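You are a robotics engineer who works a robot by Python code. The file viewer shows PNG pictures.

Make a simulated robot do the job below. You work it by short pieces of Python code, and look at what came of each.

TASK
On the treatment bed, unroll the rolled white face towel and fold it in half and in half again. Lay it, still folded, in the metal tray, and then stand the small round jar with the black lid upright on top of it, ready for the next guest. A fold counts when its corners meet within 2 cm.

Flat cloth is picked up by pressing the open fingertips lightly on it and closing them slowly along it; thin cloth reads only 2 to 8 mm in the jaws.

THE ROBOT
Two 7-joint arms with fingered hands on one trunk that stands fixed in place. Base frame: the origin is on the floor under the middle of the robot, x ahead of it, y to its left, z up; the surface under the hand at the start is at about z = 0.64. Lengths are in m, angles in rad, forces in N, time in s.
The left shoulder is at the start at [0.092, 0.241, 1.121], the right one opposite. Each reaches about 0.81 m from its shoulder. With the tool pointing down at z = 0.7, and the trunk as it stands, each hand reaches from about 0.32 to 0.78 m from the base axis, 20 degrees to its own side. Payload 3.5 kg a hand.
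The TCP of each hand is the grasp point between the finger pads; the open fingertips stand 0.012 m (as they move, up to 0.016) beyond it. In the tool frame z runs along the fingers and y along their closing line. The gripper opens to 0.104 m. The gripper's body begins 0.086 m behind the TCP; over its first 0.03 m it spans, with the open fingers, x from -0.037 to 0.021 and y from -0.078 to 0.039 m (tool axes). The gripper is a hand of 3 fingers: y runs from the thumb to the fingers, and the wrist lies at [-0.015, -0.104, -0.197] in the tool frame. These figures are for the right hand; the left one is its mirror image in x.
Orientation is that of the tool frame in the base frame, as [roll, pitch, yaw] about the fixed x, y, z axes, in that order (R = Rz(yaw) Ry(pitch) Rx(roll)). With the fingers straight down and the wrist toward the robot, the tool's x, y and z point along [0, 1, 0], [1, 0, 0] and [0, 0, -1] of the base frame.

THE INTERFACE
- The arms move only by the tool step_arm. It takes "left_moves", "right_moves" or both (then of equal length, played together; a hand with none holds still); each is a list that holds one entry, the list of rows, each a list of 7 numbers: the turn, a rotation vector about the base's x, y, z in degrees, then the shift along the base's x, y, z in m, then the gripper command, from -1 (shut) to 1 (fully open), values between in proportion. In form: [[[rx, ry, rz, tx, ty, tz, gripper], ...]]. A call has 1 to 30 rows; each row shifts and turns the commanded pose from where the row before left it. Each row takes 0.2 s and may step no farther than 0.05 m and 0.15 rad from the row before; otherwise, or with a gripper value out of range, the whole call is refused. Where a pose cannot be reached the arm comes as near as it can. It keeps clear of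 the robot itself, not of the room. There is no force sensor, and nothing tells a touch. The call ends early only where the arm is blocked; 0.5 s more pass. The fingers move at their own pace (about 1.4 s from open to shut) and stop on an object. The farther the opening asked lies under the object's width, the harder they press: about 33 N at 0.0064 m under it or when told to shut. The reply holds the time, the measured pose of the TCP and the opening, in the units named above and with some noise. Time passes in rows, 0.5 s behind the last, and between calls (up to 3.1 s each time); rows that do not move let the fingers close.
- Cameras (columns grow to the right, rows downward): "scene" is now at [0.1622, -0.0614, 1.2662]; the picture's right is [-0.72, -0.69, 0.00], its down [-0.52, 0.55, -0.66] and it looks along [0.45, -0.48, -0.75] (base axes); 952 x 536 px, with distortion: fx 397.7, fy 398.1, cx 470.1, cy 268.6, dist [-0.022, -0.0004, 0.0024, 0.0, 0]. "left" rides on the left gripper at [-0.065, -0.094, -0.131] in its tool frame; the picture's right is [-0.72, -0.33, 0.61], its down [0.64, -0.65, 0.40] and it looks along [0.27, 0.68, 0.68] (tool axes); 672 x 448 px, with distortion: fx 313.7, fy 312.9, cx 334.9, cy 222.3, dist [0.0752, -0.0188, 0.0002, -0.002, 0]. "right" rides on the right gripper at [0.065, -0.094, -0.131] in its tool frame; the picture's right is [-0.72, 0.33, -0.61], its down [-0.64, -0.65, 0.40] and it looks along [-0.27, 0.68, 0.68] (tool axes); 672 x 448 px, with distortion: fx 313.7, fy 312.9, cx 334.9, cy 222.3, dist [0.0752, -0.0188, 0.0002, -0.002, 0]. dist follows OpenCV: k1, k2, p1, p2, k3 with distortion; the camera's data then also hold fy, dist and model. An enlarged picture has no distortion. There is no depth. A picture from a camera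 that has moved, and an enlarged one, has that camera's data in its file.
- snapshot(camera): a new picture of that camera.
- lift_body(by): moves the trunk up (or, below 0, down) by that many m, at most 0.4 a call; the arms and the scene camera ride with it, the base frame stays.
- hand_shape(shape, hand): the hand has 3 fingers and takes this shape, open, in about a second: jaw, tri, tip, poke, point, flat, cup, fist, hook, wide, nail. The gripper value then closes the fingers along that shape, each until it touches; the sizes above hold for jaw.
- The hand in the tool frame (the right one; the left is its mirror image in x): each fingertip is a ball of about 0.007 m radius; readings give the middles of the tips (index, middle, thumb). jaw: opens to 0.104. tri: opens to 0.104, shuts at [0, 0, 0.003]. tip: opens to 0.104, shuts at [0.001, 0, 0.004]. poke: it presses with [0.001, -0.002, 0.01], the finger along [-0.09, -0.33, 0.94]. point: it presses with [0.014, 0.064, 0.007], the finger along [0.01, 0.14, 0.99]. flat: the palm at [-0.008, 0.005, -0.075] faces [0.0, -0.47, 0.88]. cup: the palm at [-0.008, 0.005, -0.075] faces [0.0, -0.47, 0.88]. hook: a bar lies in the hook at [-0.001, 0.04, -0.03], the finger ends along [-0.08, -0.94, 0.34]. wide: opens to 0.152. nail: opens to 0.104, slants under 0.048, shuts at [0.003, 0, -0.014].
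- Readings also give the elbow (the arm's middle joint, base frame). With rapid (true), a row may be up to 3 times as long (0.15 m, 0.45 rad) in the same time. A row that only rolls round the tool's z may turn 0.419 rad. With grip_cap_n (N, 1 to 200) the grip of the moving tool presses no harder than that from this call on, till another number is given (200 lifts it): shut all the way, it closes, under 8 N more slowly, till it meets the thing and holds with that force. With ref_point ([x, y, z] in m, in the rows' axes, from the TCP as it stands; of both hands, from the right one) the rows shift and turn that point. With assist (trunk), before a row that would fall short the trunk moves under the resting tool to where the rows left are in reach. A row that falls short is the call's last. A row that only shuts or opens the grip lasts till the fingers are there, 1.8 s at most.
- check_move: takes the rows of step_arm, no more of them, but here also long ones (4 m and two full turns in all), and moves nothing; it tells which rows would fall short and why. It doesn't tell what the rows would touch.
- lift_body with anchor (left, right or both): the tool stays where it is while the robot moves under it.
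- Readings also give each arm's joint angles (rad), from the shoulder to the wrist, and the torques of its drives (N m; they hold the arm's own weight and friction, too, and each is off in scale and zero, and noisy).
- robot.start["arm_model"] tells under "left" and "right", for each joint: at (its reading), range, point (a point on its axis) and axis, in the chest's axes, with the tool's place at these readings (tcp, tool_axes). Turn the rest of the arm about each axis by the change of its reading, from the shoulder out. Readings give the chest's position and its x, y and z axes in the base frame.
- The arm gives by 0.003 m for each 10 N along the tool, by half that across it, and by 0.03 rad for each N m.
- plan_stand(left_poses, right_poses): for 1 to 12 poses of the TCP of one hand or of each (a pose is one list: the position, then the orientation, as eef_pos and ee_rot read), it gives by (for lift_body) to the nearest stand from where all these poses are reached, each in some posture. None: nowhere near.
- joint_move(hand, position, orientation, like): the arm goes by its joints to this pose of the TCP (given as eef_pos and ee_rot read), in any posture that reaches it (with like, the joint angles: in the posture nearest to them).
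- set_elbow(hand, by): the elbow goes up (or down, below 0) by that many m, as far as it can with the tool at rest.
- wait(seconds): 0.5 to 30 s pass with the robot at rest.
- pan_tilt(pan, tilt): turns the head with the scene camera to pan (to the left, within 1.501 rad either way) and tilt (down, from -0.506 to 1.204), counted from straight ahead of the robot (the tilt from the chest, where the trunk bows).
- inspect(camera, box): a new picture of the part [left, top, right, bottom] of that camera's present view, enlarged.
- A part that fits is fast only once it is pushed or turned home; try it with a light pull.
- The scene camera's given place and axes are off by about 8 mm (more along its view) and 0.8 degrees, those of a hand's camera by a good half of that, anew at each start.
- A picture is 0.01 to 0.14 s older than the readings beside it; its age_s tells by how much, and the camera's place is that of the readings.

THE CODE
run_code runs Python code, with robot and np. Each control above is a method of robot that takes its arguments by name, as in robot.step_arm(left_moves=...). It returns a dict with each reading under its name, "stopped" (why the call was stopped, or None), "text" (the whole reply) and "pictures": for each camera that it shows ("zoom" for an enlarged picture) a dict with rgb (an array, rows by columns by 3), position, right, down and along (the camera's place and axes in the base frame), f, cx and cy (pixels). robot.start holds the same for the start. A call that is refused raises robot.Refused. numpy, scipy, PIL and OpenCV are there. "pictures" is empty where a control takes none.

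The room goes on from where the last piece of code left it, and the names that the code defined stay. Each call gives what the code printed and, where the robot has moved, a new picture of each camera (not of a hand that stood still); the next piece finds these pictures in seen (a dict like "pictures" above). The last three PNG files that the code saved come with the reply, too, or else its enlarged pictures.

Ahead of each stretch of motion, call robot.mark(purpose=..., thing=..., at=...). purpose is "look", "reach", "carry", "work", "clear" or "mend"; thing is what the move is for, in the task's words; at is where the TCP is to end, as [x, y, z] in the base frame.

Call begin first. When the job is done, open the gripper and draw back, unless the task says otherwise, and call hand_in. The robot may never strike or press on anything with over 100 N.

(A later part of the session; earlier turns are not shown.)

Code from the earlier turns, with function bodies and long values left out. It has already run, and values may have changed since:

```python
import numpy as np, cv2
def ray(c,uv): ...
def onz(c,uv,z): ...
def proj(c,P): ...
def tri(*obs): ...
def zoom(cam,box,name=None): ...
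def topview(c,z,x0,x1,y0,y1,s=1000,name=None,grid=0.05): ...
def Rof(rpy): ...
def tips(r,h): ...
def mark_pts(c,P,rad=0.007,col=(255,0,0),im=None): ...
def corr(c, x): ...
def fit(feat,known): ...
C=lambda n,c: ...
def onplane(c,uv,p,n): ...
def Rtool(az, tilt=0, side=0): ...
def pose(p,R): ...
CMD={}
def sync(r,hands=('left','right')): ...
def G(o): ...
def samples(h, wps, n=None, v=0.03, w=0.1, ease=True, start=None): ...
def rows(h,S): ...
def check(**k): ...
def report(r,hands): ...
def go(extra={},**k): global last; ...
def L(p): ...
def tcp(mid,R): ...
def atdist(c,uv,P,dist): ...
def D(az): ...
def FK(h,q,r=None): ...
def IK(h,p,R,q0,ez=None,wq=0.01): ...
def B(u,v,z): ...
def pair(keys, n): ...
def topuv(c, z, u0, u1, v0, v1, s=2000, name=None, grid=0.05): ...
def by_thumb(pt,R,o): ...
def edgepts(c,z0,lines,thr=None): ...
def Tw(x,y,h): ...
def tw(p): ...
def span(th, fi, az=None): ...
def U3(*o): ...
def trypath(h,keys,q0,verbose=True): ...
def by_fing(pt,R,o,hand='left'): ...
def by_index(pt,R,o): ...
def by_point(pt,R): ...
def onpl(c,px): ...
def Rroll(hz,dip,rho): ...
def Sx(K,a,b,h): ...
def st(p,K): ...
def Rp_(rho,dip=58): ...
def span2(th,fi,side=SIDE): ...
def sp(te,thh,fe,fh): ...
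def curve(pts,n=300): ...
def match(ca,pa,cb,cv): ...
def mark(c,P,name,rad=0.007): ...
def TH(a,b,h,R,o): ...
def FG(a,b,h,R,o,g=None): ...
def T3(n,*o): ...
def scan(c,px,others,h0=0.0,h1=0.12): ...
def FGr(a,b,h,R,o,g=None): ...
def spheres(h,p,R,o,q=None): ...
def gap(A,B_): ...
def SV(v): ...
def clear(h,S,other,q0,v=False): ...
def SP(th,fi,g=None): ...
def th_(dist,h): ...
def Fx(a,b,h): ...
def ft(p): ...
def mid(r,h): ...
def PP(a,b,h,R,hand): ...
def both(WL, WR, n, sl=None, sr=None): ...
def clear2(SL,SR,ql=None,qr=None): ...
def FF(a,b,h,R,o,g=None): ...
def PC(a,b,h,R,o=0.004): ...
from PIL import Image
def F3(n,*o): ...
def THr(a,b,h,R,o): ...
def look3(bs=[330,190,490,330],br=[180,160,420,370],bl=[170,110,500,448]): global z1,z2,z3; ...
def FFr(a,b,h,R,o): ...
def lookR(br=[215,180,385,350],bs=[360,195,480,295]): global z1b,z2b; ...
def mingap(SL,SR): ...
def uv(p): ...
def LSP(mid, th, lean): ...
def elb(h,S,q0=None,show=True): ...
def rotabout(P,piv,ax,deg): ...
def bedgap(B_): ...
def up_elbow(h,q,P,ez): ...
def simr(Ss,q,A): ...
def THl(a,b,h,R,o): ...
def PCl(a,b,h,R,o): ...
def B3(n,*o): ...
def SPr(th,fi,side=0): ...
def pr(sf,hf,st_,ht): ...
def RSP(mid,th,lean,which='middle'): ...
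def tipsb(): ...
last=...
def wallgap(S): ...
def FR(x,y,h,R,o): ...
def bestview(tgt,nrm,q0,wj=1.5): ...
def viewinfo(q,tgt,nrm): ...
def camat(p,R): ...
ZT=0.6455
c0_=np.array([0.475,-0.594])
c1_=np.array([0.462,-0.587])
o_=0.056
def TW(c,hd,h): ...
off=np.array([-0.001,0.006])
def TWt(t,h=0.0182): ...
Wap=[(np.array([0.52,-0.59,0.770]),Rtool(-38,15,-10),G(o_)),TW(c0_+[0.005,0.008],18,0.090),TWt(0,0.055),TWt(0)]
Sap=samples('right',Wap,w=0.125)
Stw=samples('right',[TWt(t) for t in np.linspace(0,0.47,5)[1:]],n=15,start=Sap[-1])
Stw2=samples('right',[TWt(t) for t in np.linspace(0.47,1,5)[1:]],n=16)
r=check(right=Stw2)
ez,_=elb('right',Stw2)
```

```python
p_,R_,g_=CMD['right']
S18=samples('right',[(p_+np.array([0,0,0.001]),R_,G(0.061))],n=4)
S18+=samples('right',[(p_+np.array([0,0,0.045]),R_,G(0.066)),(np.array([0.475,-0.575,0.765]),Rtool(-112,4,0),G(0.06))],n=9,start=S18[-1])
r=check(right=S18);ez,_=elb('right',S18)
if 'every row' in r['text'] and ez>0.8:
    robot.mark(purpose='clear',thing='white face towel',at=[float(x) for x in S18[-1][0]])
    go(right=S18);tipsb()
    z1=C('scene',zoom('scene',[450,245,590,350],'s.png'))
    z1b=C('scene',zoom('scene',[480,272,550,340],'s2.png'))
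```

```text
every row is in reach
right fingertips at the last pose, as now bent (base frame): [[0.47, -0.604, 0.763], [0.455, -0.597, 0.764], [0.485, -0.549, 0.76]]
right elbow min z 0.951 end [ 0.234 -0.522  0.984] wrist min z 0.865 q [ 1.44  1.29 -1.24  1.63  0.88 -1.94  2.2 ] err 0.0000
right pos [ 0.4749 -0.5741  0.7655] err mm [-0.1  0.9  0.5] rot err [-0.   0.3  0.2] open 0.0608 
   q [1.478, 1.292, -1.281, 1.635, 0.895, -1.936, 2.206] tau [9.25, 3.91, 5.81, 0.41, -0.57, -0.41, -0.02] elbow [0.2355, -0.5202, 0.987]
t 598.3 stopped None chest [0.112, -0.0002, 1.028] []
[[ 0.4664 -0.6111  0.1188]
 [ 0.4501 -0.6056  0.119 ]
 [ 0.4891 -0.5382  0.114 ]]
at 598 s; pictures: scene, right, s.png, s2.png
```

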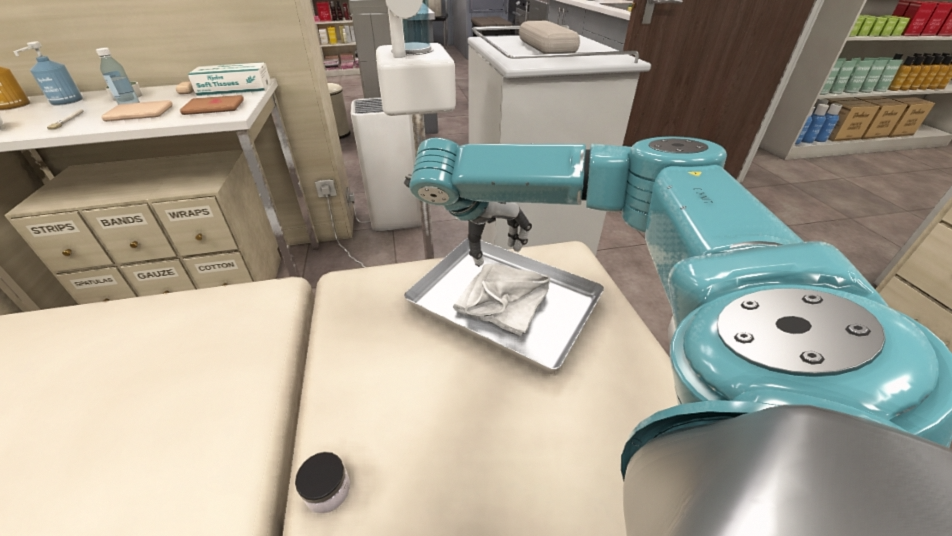

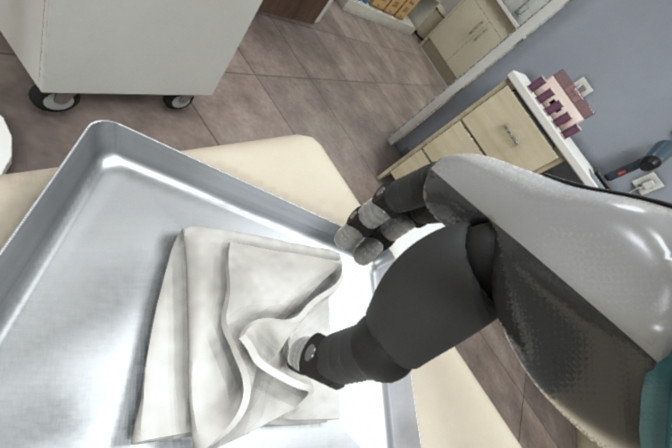

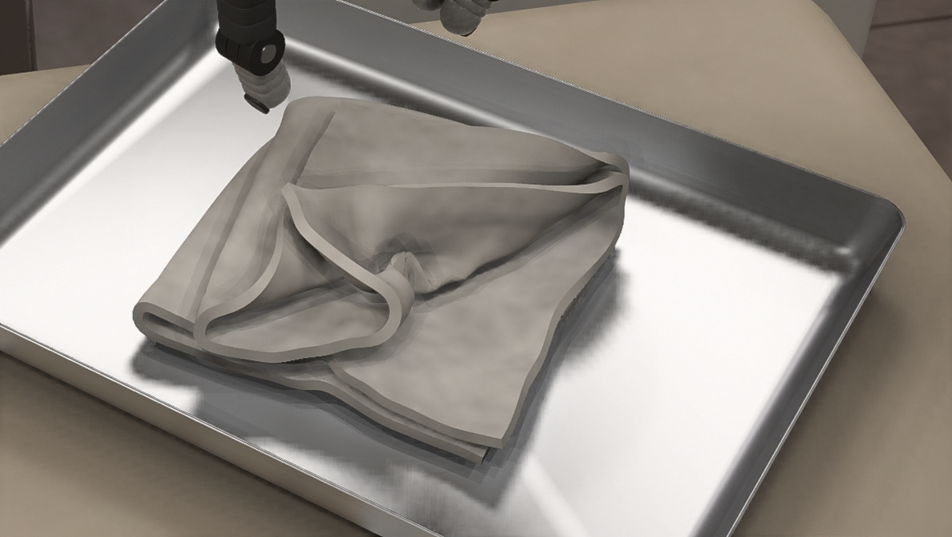

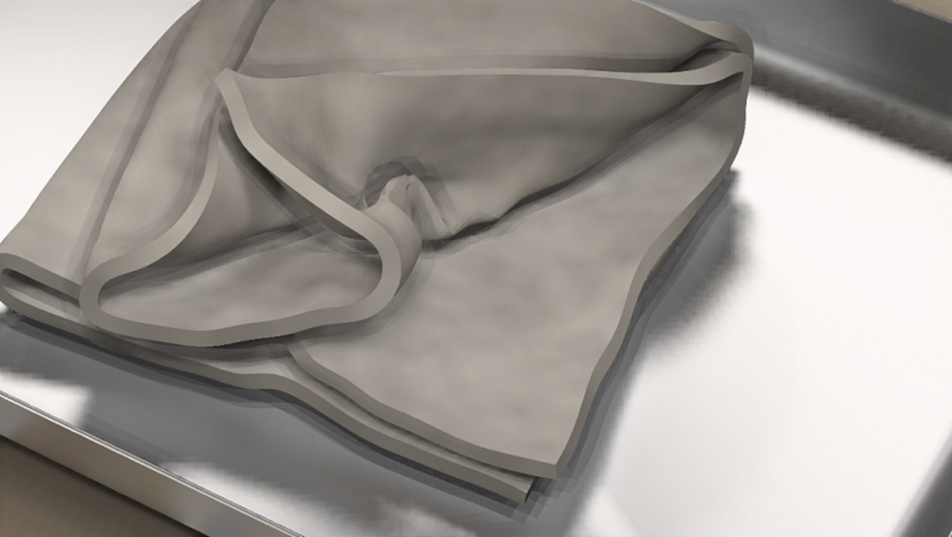

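```python
z2=C('right',zoom('right',[110,205,370,448],'r.png'))
cf=C('right',robot.snapshot(camera='right')['pictures']['right'])
B3('K4',(z1,(288,186)),(cf,(240,339)))
B3('K2',(z1,(333,111)),(cf,(231,242)))
B3('K3',(z1,(502,443)),(cf,(339,418)))
B3('Ulow',(z1,(136,316)),(cf,(133,440)))
B3('far loop',(z1,(396,315)),(cf,(308,390)))
B3('open crease',(z1,(626,172)),(cf,(340,262)))
print('K1',np.round(onz(z1,(483,460),ZT+0.002),4),'Uflap',np.round(onz(z1,(198,330),ZT+0.022),4),'closed',np.round(onz(cf,(183,230),ZT+0.012),4))
print('knot',[np.round(onz(z1,(405,262),ZT+hh),4) for hh in (0.025,0.035,0.045)])
```

```text
K4 [ 0.4947 -0.56    0.6962] [0.0012, 0.0012]
K2 [ 0.5122 -0.6287  0.6816] [0.0031, 0.0031]
K3 [ 0.3828 -0.5241  0.6588] [0.0002, 0.0002]
Ulow [ 0.5278 -0.5095  0.6537] [0.0002, 0.0002]
far loop [ 0.433  -0.5366  0.6837] [0.0007, 0.0007]
open crease [ 0.399  -0.6532  0.6815] [0.0008, 0.0008]
K1 [ 0.3886 -0.5228  0.6475] Uflap [ 0.4966 -0.5046  0.6675] closed [ 0.5409 -0.6427  0.6575]
knot [array([ 0.4504, -0.5742,  0.6705]), array([ 0.4455, -0.5645,  0.6805]), array([ 0.4407, -0.5548,  0.6905])]
at 598 s; pictures: r.png
```

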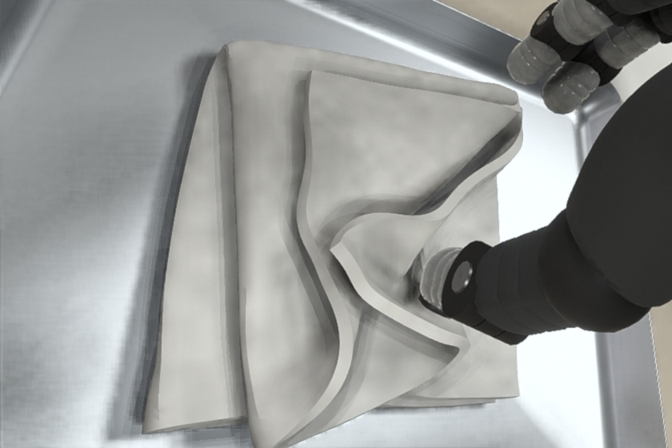

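```python
Rk=Rtool(-18,-10,0)
S19=samples('right',[(np.array([0.475,-0.555,0.755]),Rtool(-55,-3,0),G(0.08)),FR(0.520,-0.566,0.075,Rk,0.09),FR(0.517,-0.566,0.052,Rk,0.09)],w=0.125)
r=check(right=S19);ez,_=elb('right',S19);wallgap(S19)
if 'every row' in r['text'] and ez>0.8:
    robot.mark(purpose='mend',thing='white face towel',at=[float(x) for x in FR(0.405,-0.537,0.025,Rk,0.04)[0]])
    go(right=S19);tipsb()
    z1=C('scene',zoom('scene',[450,245,590,350],'s.png'))
    z2=C('right',zoom('right',[200,180,440,420],'r.png'))
```

```text
every row is in reach
right fingertips at the last pose, as now bent (base frame): [[0.507, -0.553, 0.7], [0.502, -0.57, 0.7], [0.435, -0.536, 0.714]]
right elbow min z 0.986 end [ 0.139 -0.544  1.023] wrist min z 0.923 q [ 1.36  1.64 -1.4   1.75  1.27 -0.79  0.58] err 0.0000
tray gap 0.066
right pos [ 0.4713 -0.5482  0.7112] err mm [ 1.  -0.   0.3] rot err [ 0.2 -0.4  0. ] open 0.0893 
   q [1.271, 1.648, -1.325, 1.754, 1.274, -0.777, 0.585] tau [5.2, 6.94, 6.1, -0.42, -0.16, 0.47, 0.05] elbow [0.1397, -0.5401, 1.0266]
t 602.4 stopped None chest [0.112, -0.0002, 1.0279] []
[[ 0.5204 -0.5575  0.0532]
 [ 0.5154 -0.5745  0.0531]
 [ 0.4209 -0.5316  0.073 ]]
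at 602 s; pictures: scene, right, s.png, r.png
```

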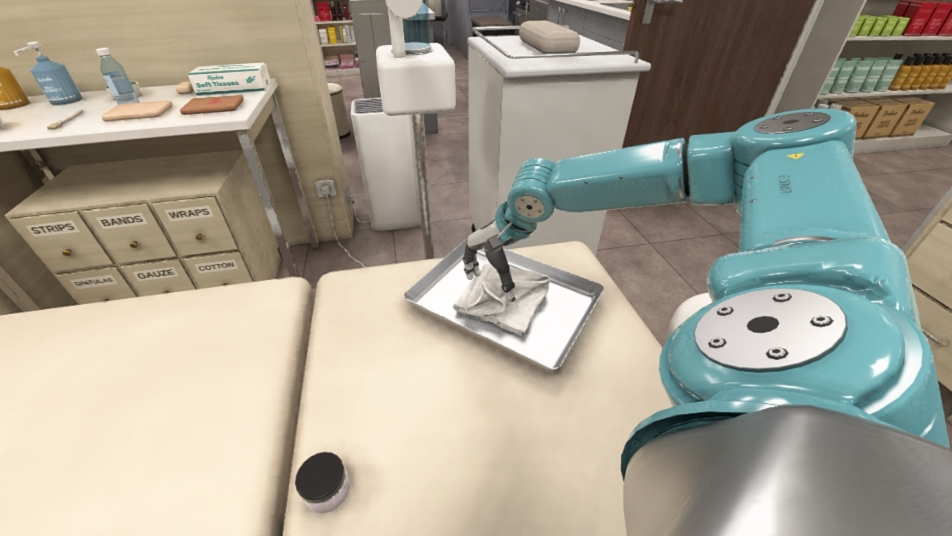

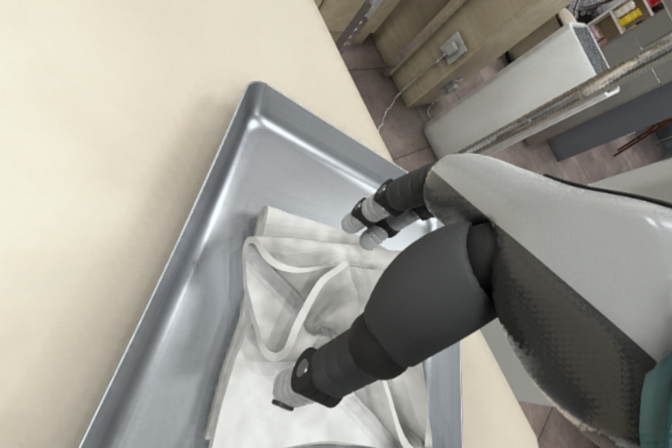

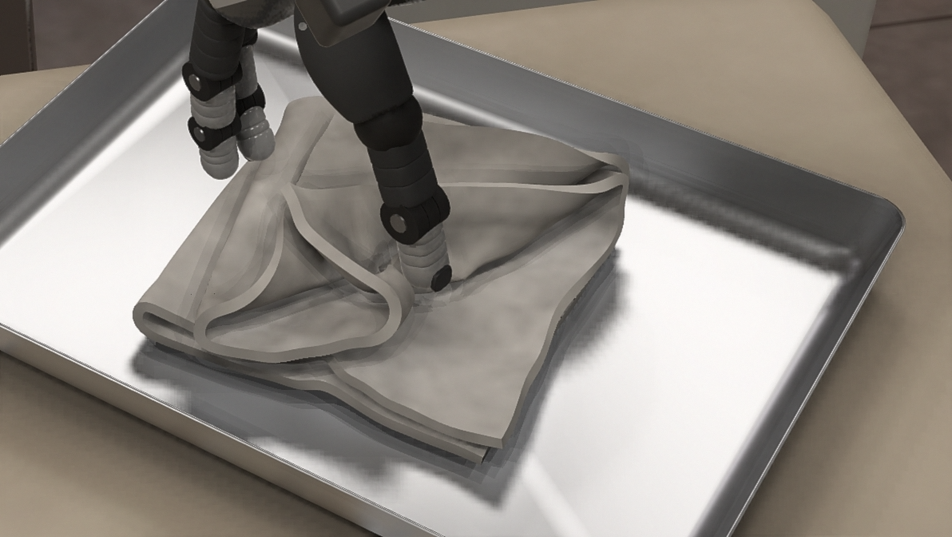

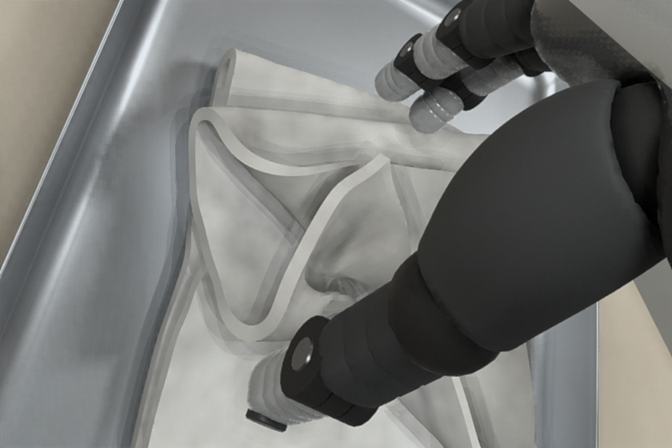

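```python
Rk=Rtool(-20,-14,0)
S20=samples('right',[FR(0.509,-0.563,0.0455,Rk,0.074),FR(0.490,-0.561,0.051,Rk,0.066),FR(0.470,-0.558,0.057,Rk,0.066),FR(0.452,-0.555,0.056,Rk,0.066)],n=12)
r=check(right=S20);ez,_=elb('right',S20);wg=wallgap(S20)
if 'every row' in r['text'] and ez>0.8 and wg>0.005:
    go(right=S20,extra=dict(grip_cap_n=3));tipsb()
    z1=C('scene',zoom('scene',[465,260,565,340],'s.png'))
    z2=C('right',zoom('right',[240,170,440,370],'r.png'))
```

```text
every row is in reach
right fingertips at the last pose, as now bent (base frame): [[0.467, -0.551, 0.699], [0.46, -0.566, 0.699], [0.369, -0.522, 0.725]]
right elbow min z 1.016 end [ 0.107 -0.542  1.047] wrist min z 0.922 q [ 1.26  1.78 -1.36  1.9   1.3  -0.81  0.63] err 0.0000
tray gap 0.064
right pos [ 0.4177 -0.5395  0.7142] err mm [-0.2  0.4 -1.2] rot err [ 0.  -0.1 -0.1] open 0.0686 
   q [1.328, 1.777, -1.414, 1.899, 1.297, -0.817, 0.625] tau [3.52, 7.16, 6.04, -0.09, -0.05, 0.38, 0.02] elbow [0.1055, -0.5427, 1.0457]
t 605.1 stopped None chest [0.1125, -0.0008, 1.0257] []
[[ 0.455  -0.5461  0.0553]
 [ 0.4499 -0.5626  0.0547]
 [ 0.3799 -0.5249  0.0754]]
at 605 s; pictures: scene, right, s.png, r.png
```

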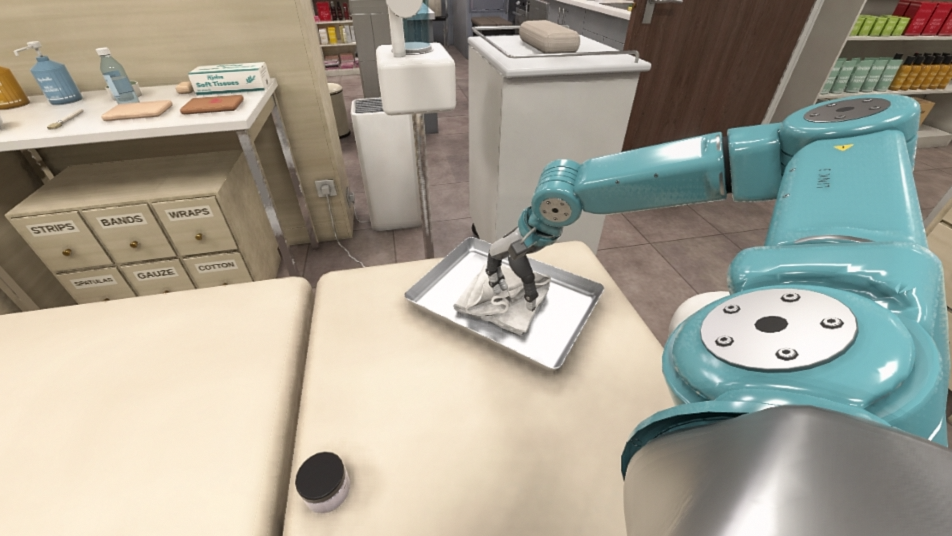

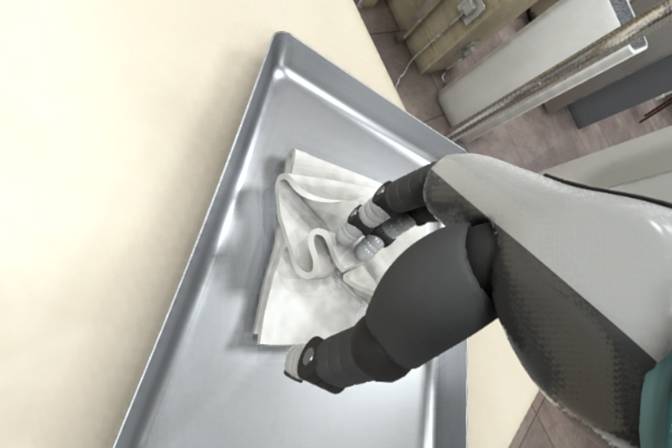

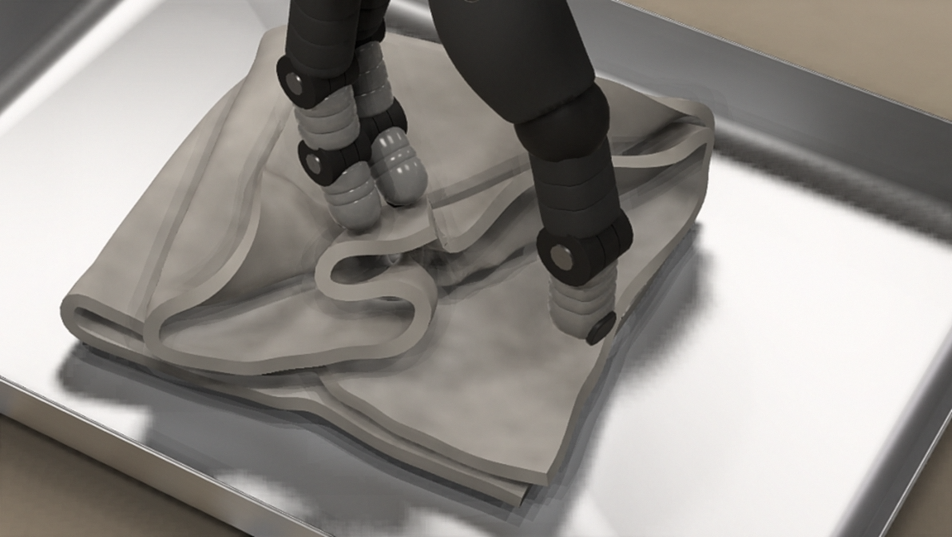

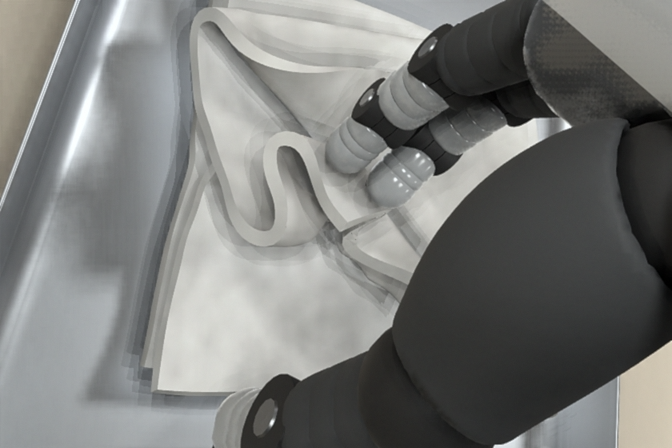

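```python
import inspect as _i
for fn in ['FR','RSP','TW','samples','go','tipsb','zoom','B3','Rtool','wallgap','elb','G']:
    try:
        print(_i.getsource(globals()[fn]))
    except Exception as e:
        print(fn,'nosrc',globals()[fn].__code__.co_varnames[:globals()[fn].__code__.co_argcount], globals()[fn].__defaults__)
print(tipsb())
z1=zoom('scene',[450,245,590,350],'z1')
z2=zoom('right',[200,130,500,400],'z2')
```

```text
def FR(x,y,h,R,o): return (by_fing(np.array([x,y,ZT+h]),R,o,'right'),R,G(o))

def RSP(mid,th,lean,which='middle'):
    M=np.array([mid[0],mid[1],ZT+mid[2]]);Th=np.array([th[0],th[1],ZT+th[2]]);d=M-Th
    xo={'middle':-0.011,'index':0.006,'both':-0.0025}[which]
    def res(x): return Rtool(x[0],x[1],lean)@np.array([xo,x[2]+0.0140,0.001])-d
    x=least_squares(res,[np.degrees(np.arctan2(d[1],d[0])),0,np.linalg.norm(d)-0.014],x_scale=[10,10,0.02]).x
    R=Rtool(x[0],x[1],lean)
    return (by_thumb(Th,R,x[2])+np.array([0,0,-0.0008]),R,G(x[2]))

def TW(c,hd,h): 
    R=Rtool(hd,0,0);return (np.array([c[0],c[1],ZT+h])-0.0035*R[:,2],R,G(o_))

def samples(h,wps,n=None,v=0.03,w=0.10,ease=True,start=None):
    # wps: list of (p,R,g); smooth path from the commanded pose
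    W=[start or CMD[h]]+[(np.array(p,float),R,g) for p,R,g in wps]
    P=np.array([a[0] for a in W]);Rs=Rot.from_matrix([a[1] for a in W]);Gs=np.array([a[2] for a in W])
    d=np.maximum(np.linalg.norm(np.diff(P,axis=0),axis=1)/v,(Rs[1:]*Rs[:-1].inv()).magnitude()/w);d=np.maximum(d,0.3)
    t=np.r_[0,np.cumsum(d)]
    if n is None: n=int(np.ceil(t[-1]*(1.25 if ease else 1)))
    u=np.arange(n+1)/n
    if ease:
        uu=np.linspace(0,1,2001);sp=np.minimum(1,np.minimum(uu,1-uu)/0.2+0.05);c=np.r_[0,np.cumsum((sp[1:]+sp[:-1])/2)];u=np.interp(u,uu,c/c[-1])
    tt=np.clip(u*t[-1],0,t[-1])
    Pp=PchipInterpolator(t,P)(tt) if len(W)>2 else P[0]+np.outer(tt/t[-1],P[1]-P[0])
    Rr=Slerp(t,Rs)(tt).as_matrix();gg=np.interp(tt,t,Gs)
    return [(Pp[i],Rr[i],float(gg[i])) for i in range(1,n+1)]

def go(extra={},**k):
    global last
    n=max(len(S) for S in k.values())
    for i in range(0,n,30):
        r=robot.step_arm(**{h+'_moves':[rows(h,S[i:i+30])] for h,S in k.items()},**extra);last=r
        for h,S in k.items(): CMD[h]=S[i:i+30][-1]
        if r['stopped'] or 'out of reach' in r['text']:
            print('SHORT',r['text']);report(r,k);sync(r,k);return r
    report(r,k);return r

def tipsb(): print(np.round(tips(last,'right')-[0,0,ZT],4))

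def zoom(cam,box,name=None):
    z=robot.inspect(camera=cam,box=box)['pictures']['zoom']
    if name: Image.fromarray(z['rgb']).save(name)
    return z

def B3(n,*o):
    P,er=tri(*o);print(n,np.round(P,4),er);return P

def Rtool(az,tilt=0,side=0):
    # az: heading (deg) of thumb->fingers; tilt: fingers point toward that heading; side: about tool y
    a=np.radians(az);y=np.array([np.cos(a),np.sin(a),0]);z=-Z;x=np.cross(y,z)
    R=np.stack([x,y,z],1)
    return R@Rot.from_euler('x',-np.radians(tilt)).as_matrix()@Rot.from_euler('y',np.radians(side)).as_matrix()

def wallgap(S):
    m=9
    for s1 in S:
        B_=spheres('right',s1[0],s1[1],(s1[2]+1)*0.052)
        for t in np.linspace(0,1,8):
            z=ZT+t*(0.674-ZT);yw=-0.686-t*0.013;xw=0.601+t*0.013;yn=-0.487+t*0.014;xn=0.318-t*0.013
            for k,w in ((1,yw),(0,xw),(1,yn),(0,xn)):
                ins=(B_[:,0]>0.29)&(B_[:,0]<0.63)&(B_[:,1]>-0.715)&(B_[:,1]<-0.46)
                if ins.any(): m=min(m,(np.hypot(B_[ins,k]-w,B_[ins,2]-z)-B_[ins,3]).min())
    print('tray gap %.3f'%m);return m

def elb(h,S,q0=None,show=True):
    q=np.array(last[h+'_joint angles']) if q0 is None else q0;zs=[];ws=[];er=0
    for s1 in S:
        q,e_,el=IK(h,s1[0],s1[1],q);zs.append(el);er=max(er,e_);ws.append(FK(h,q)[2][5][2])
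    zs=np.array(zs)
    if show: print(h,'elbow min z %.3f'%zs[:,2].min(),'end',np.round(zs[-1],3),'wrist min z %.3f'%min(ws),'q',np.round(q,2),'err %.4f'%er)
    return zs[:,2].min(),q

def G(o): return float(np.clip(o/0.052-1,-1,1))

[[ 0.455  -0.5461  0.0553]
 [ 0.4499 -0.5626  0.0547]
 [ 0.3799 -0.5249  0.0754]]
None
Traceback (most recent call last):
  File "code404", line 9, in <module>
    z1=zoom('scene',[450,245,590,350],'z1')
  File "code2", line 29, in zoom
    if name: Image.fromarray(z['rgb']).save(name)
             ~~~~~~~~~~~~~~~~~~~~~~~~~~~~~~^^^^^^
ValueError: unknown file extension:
at 605 s; pictures: 1273_zoom.png
```

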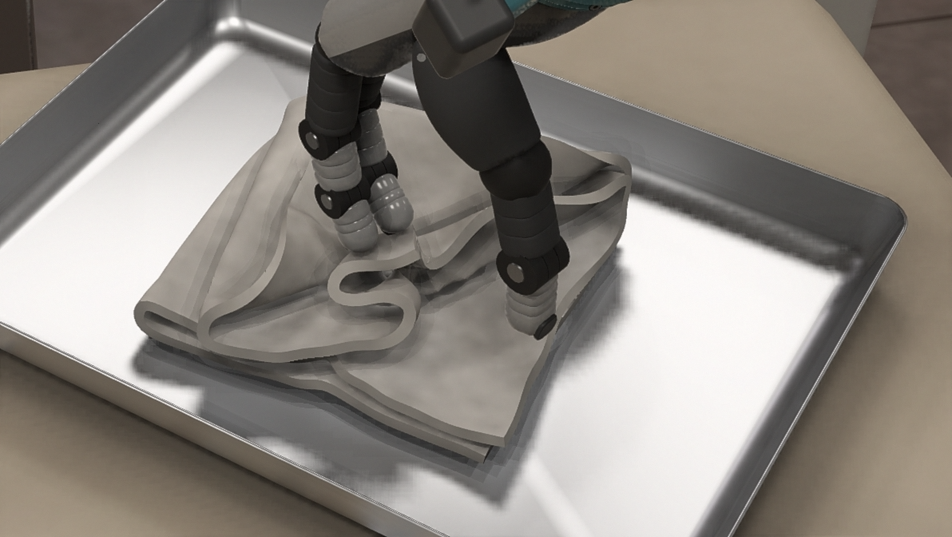

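```python
z1=zoom('scene',[465,260,565,340],'z1.png')
z2=zoom('right',[170,100,530,400],'z2.png')
r=robot.snapshot(camera='right');Image.fromarray(r['pictures']['right']['rgb']).save('z3.png')
```

```text
at 605 s; pictures: z1.png, z2.png, z3.png
```

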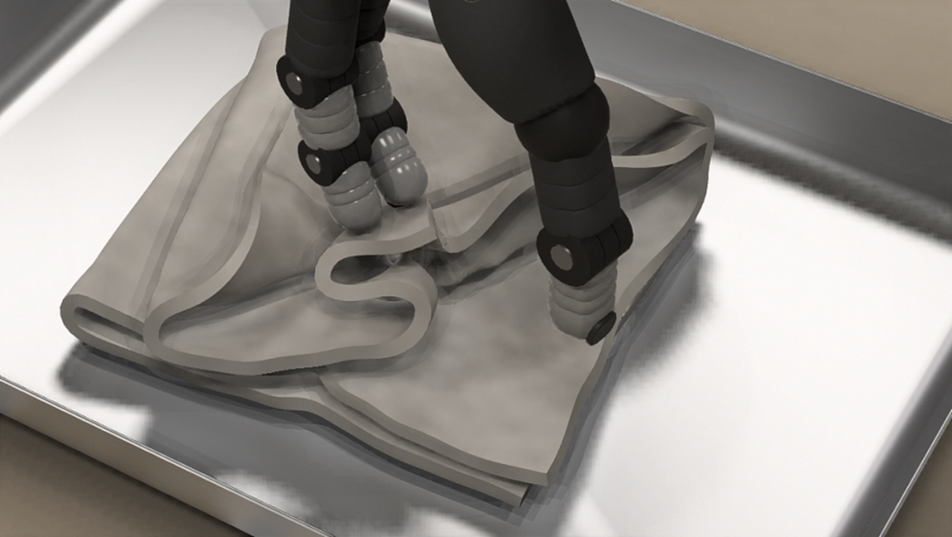

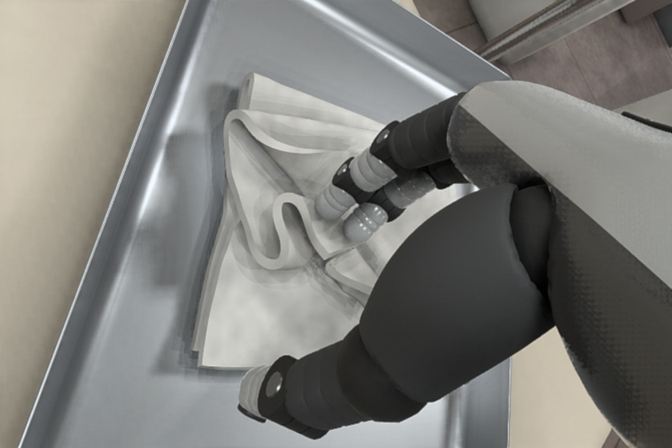

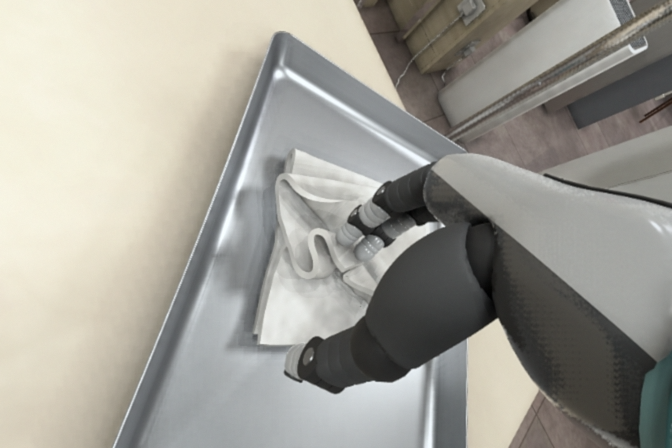

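```python
Rs_=Rtool(-20,-14,0)
wp=[FR(0.427,-0.545,0.045,Rs_,0.066),FR(0.414,-0.540,0.026,Rs_,0.066)]
S=samples('right',wp,v=0.008)
print(len(S));wallgap(S);elb('right',S)
r=check(right=S);print(r['text'][:200])
```

```text
9
tray gap 0.035
right elbow min z 1.043 end [ 0.088 -0.539  1.051] wrist min z 0.902 q [ 1.29  1.84 -1.53  2.01  1.15 -0.7   0.77] err 0.0000
every row is in reach
right fingertips at the last pose, as now bent (base frame): [[0.418, -0.532, 0.672], [0.412, -0.548, 0.672], [0.342, -0.511, 0.692]]
every row is in reach
right fingertips at the last pose, as now bent (base frame): [[0.418, -0.532, 0.672], [0.412, -0.548, 0.672], [0.342, -0.511, 0.692]]
at 605 s; pictures: scene
```

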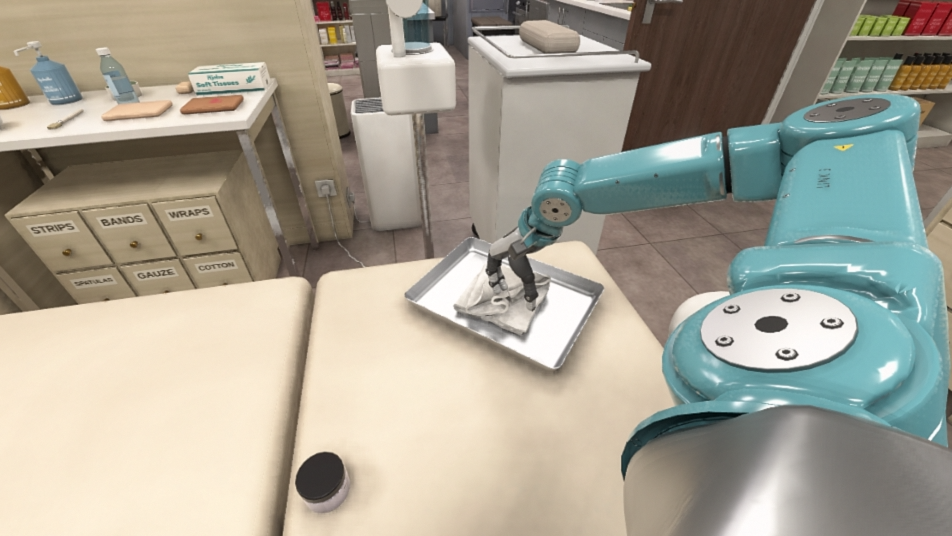

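```python
robot.mark(purpose='mend',thing='white face towel',at=[float(x) for x in S[-1][0]])
go(right=S);tipsb()
z1=zoom('scene',[465,260,565,340],'z1.png')
z2=zoom('right',[170,100,530,400],'z2.png')
```

```text
right pos [ 0.3803 -0.5248  0.6843] err mm [ 0.4  0.1 -1.1] rot err [ 0.  -0.1 -0.1] open 0.0688 
   q [1.269, 1.841, -1.518, 2.011, 1.148, -0.684, 0.771] tau [2.41, 7.51, 5.28, 0.35, -0.13, 0.3, 0.04] elbow [0.0861, -0.5406, 1.0542]
t 607.3 stopped None chest [0.1125, -0.0008, 1.0257] []
[[ 0.4176 -0.5314  0.0254]
 [ 0.4125 -0.5479  0.0248]
 [ 0.3425 -0.5102  0.0455]]
at 607 s; pictures: scene, right, z1.png, z2.png
```

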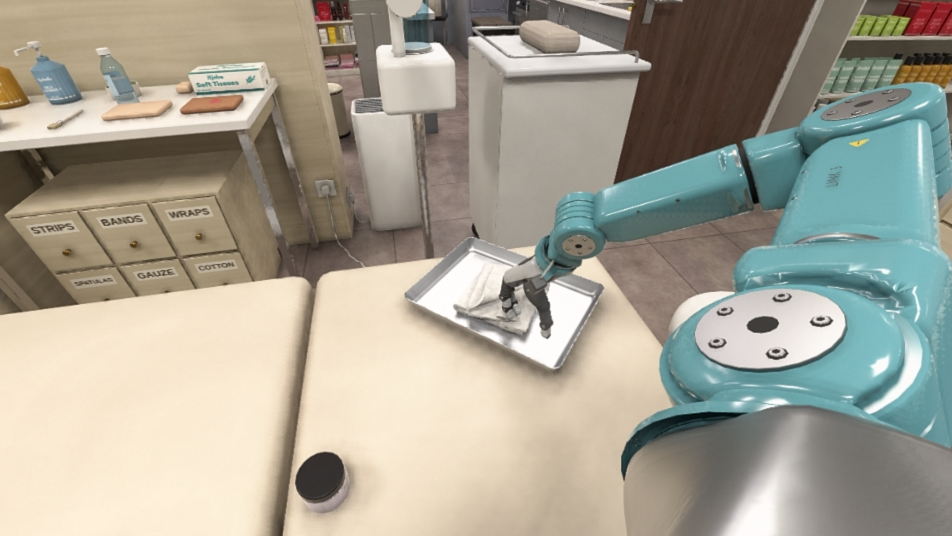

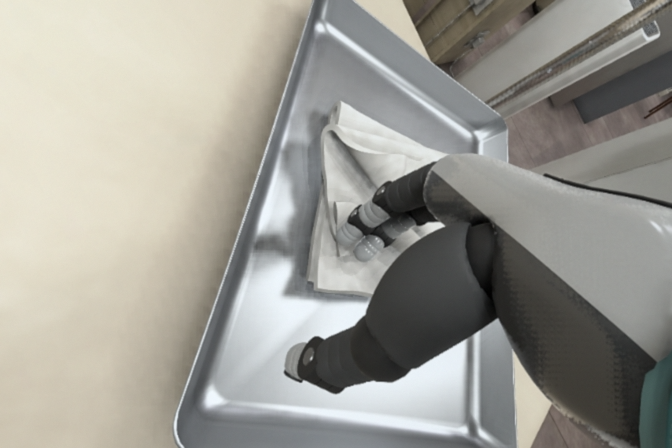

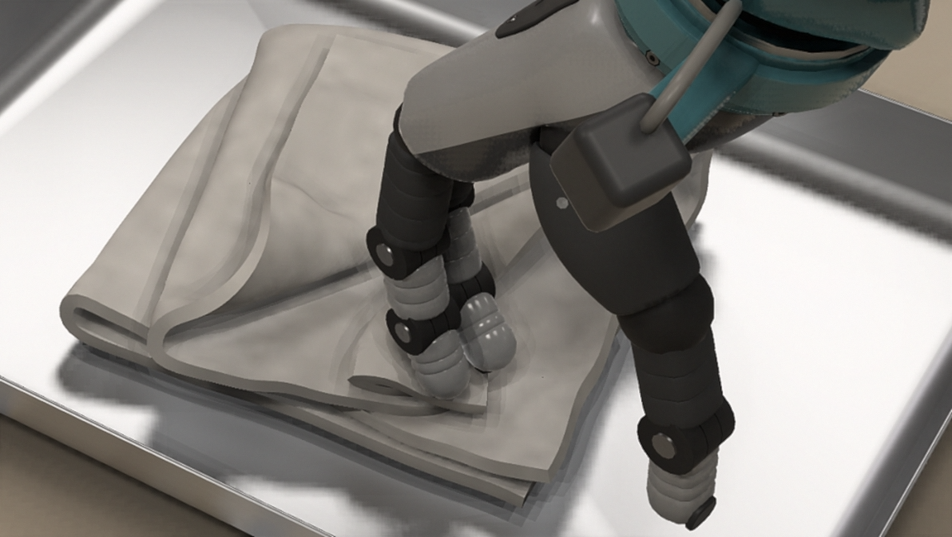

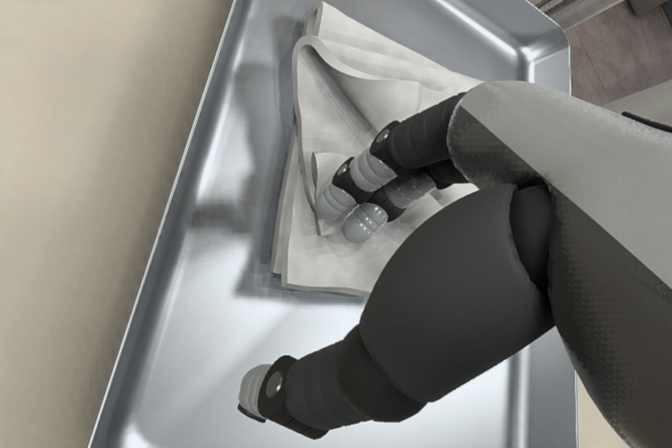

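```python
za=zoom('scene',[492,305,540,340],'z1.png')
zb=zoom('right',[295,205,405,305],'z2.png')
```

```text
at 607 s; pictures: z1.png, z2.png
```

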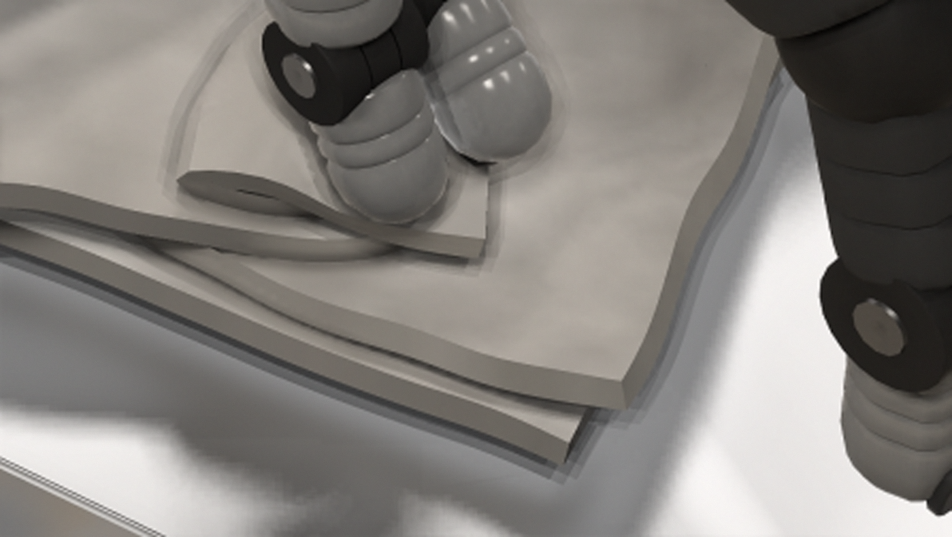

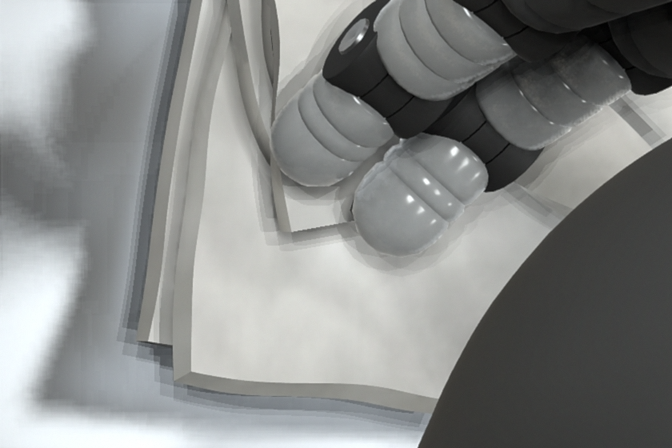

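```python
ca=C('scene',za);cb=C('right',zb)
k4=B3('K4 top',(ca,(484,239)),(cb,(292,232)))
k3=B3('K3 top',(ca,(622,380)),(cb,(191,372)))
k1=B3('K1 top',(ca,(571,432)),(cb,(149,342)))
print(k4-k3,np.linalg.norm((k4-k3)[:2]),k4-k1,np.linalg.norm((k4-k1)[:2]))
```

```text
K4 top [ 0.4091 -0.5396  0.6574] [0.0001, 0.0001]
K3 top [ 0.3839 -0.5273  0.6587] [0.0002, 0.0002]
K1 top [ 0.388  -0.5235  0.6505] [0.0002, 0.0002]
[ 0.0252 -0.0123 -0.0013] 0.028056472409682565 [ 0.0212 -0.0161  0.0069] 0.026586355222823238
at 607 s; pictures: none, as the robot has not moved
```

```python
wp=[FR(0.410,-0.538,0.0225,Rs_,0.066),FR(0.402,-0.534,0.0205,Rs_,0.066)]
S=samples('right',wp,v=0.004)
print(len(S));wallgap(S)
robot.mark(purpose='mend',thing='white face towel',at=[float(x) for x in S[-1][0]])
go(right=S);tipsb()
z1=zoom('scene',[465,260,565,340],'z0.png')
za=zoom('scene',[492,305,540,340],'z1.png')
zb=zoom('right',[295,205,405,305],'z2.png')
```

```text
5
tray gap 0.022
right pos [ 0.3681 -0.5181  0.6801] err mm [0.2 0.8 0.2] rot err [ 0.  -0.1 -0.1] open 0.0688 
   q [1.257, 1.862, -1.546, 2.049, 1.094, -0.66, 0.824] tau [2.38, 7.51, 5.1, 0.01, -0.17, 0.35, 0.02] elbow [0.0834, -0.5403, 1.055]
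t 608.8 stopped None chest [0.1125, -0.0008, 1.0257] []
[[ 0.4054 -0.5247  0.0212]
 [ 0.4003 -0.5412  0.0206]
 [ 0.3303 -0.5035  0.0413]]
at 609 s; pictures: scene, right, z0.png, z1.png, z2.png
```

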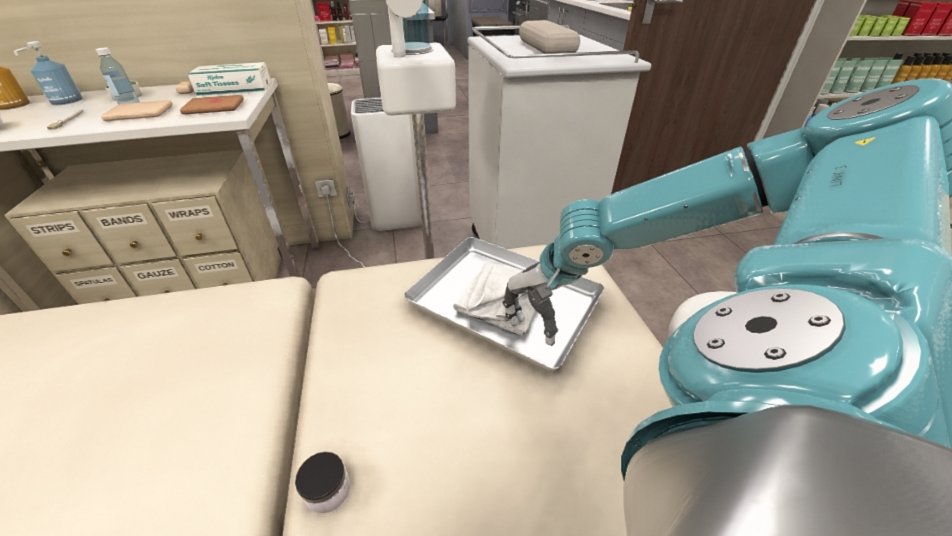

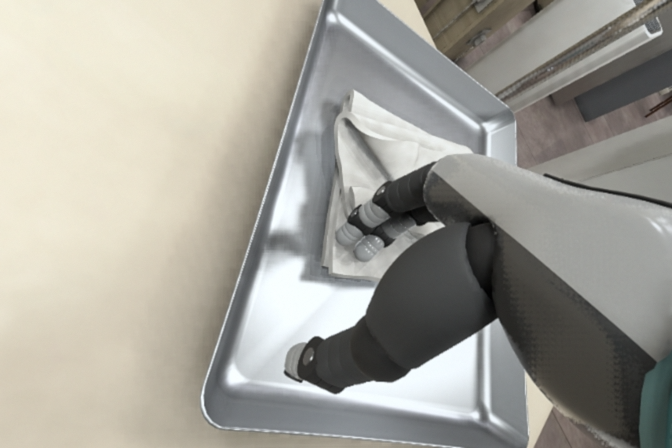

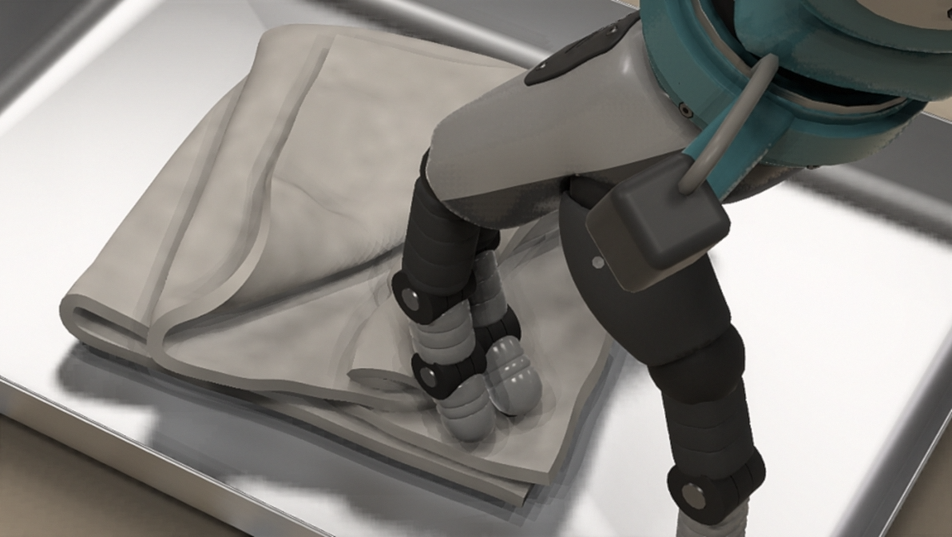

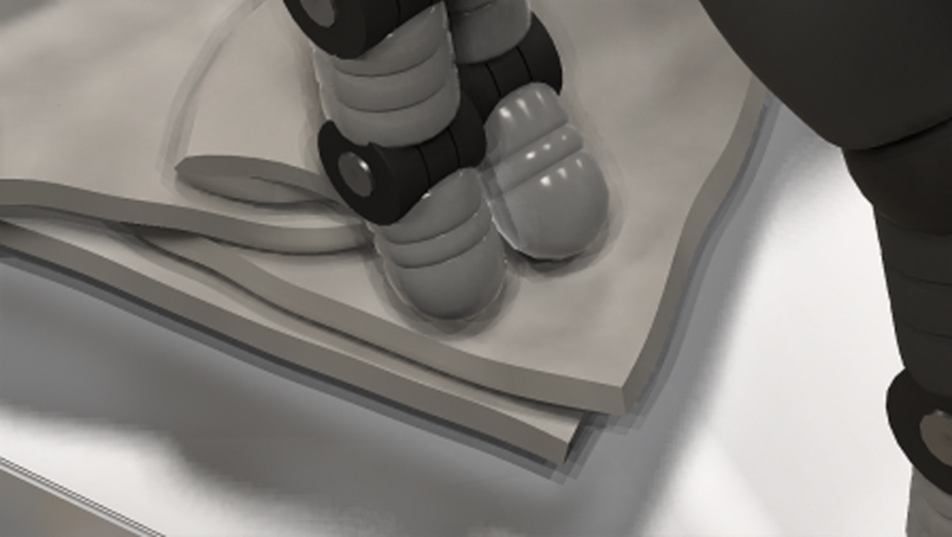

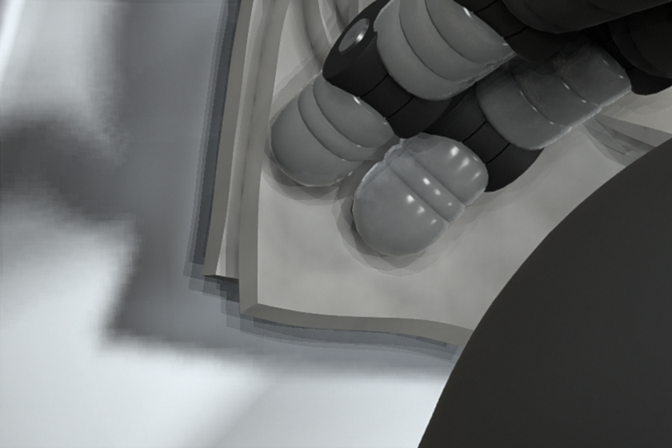

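```python
Ra_=Rtool(-35,-14,0)
wp=[FR(0.399,-0.532,0.045,Rs_,0.066),FR(0.42,-0.545,0.085,Rtool(-24,-14,0),0.060),FR(0.515,-0.632,0.095,Ra_,0.050)]
S=samples('right',wp,v=0.02)
print(len(S));wallgap(S);elb('right',S)
r=check(right=S)
if 'every row' in r['text']:
    robot.mark(purpose='mend',thing='white face towel',at=[float(x) for x in S[-1][0]])
    go(right=S);tipsb()
    za=zoom('scene',[465,260,565,340],'z1.png')
    zb=zoom('right',[150,130,480,420],'z2.png')
```

```text
13
tray gap 0.023
right elbow min z 1.011 end [ 0.168 -0.542  1.011] wrist min z 0.901 q [ 1.39  1.54 -1.22  1.46  1.35 -1.08  0.59] err 0.0000
every row is in reach
right fingertips at the last pose, as now bent (base frame): [[0.527, -0.629, 0.739], [0.518, -0.643, 0.739], [0.46, -0.589, 0.759]]
right pos [ 0.4924 -0.6137  0.7521] err mm [ 0.1 -0.7 -0.4] rot err [ 0.4 -0.1  0.2] open 0.051 
   q [1.36, 1.538, -1.19, 1.447, 1.358, -1.075, 0.583] tau [6.26, 7.62, 6.2, 0.06, -0.23, 0.45, 0.07] elbow [0.1668, -0.5419, 1.011]
t 611.8 stopped None chest [0.1132, 0.0005, 1.0263] []
[[ 0.5206 -0.6264  0.0954]
 [ 0.5113 -0.6405  0.0939]
 [ 0.4654 -0.5947  0.1114]]
at 612 s; pictures: scene, right, z1.png, z2.png
```

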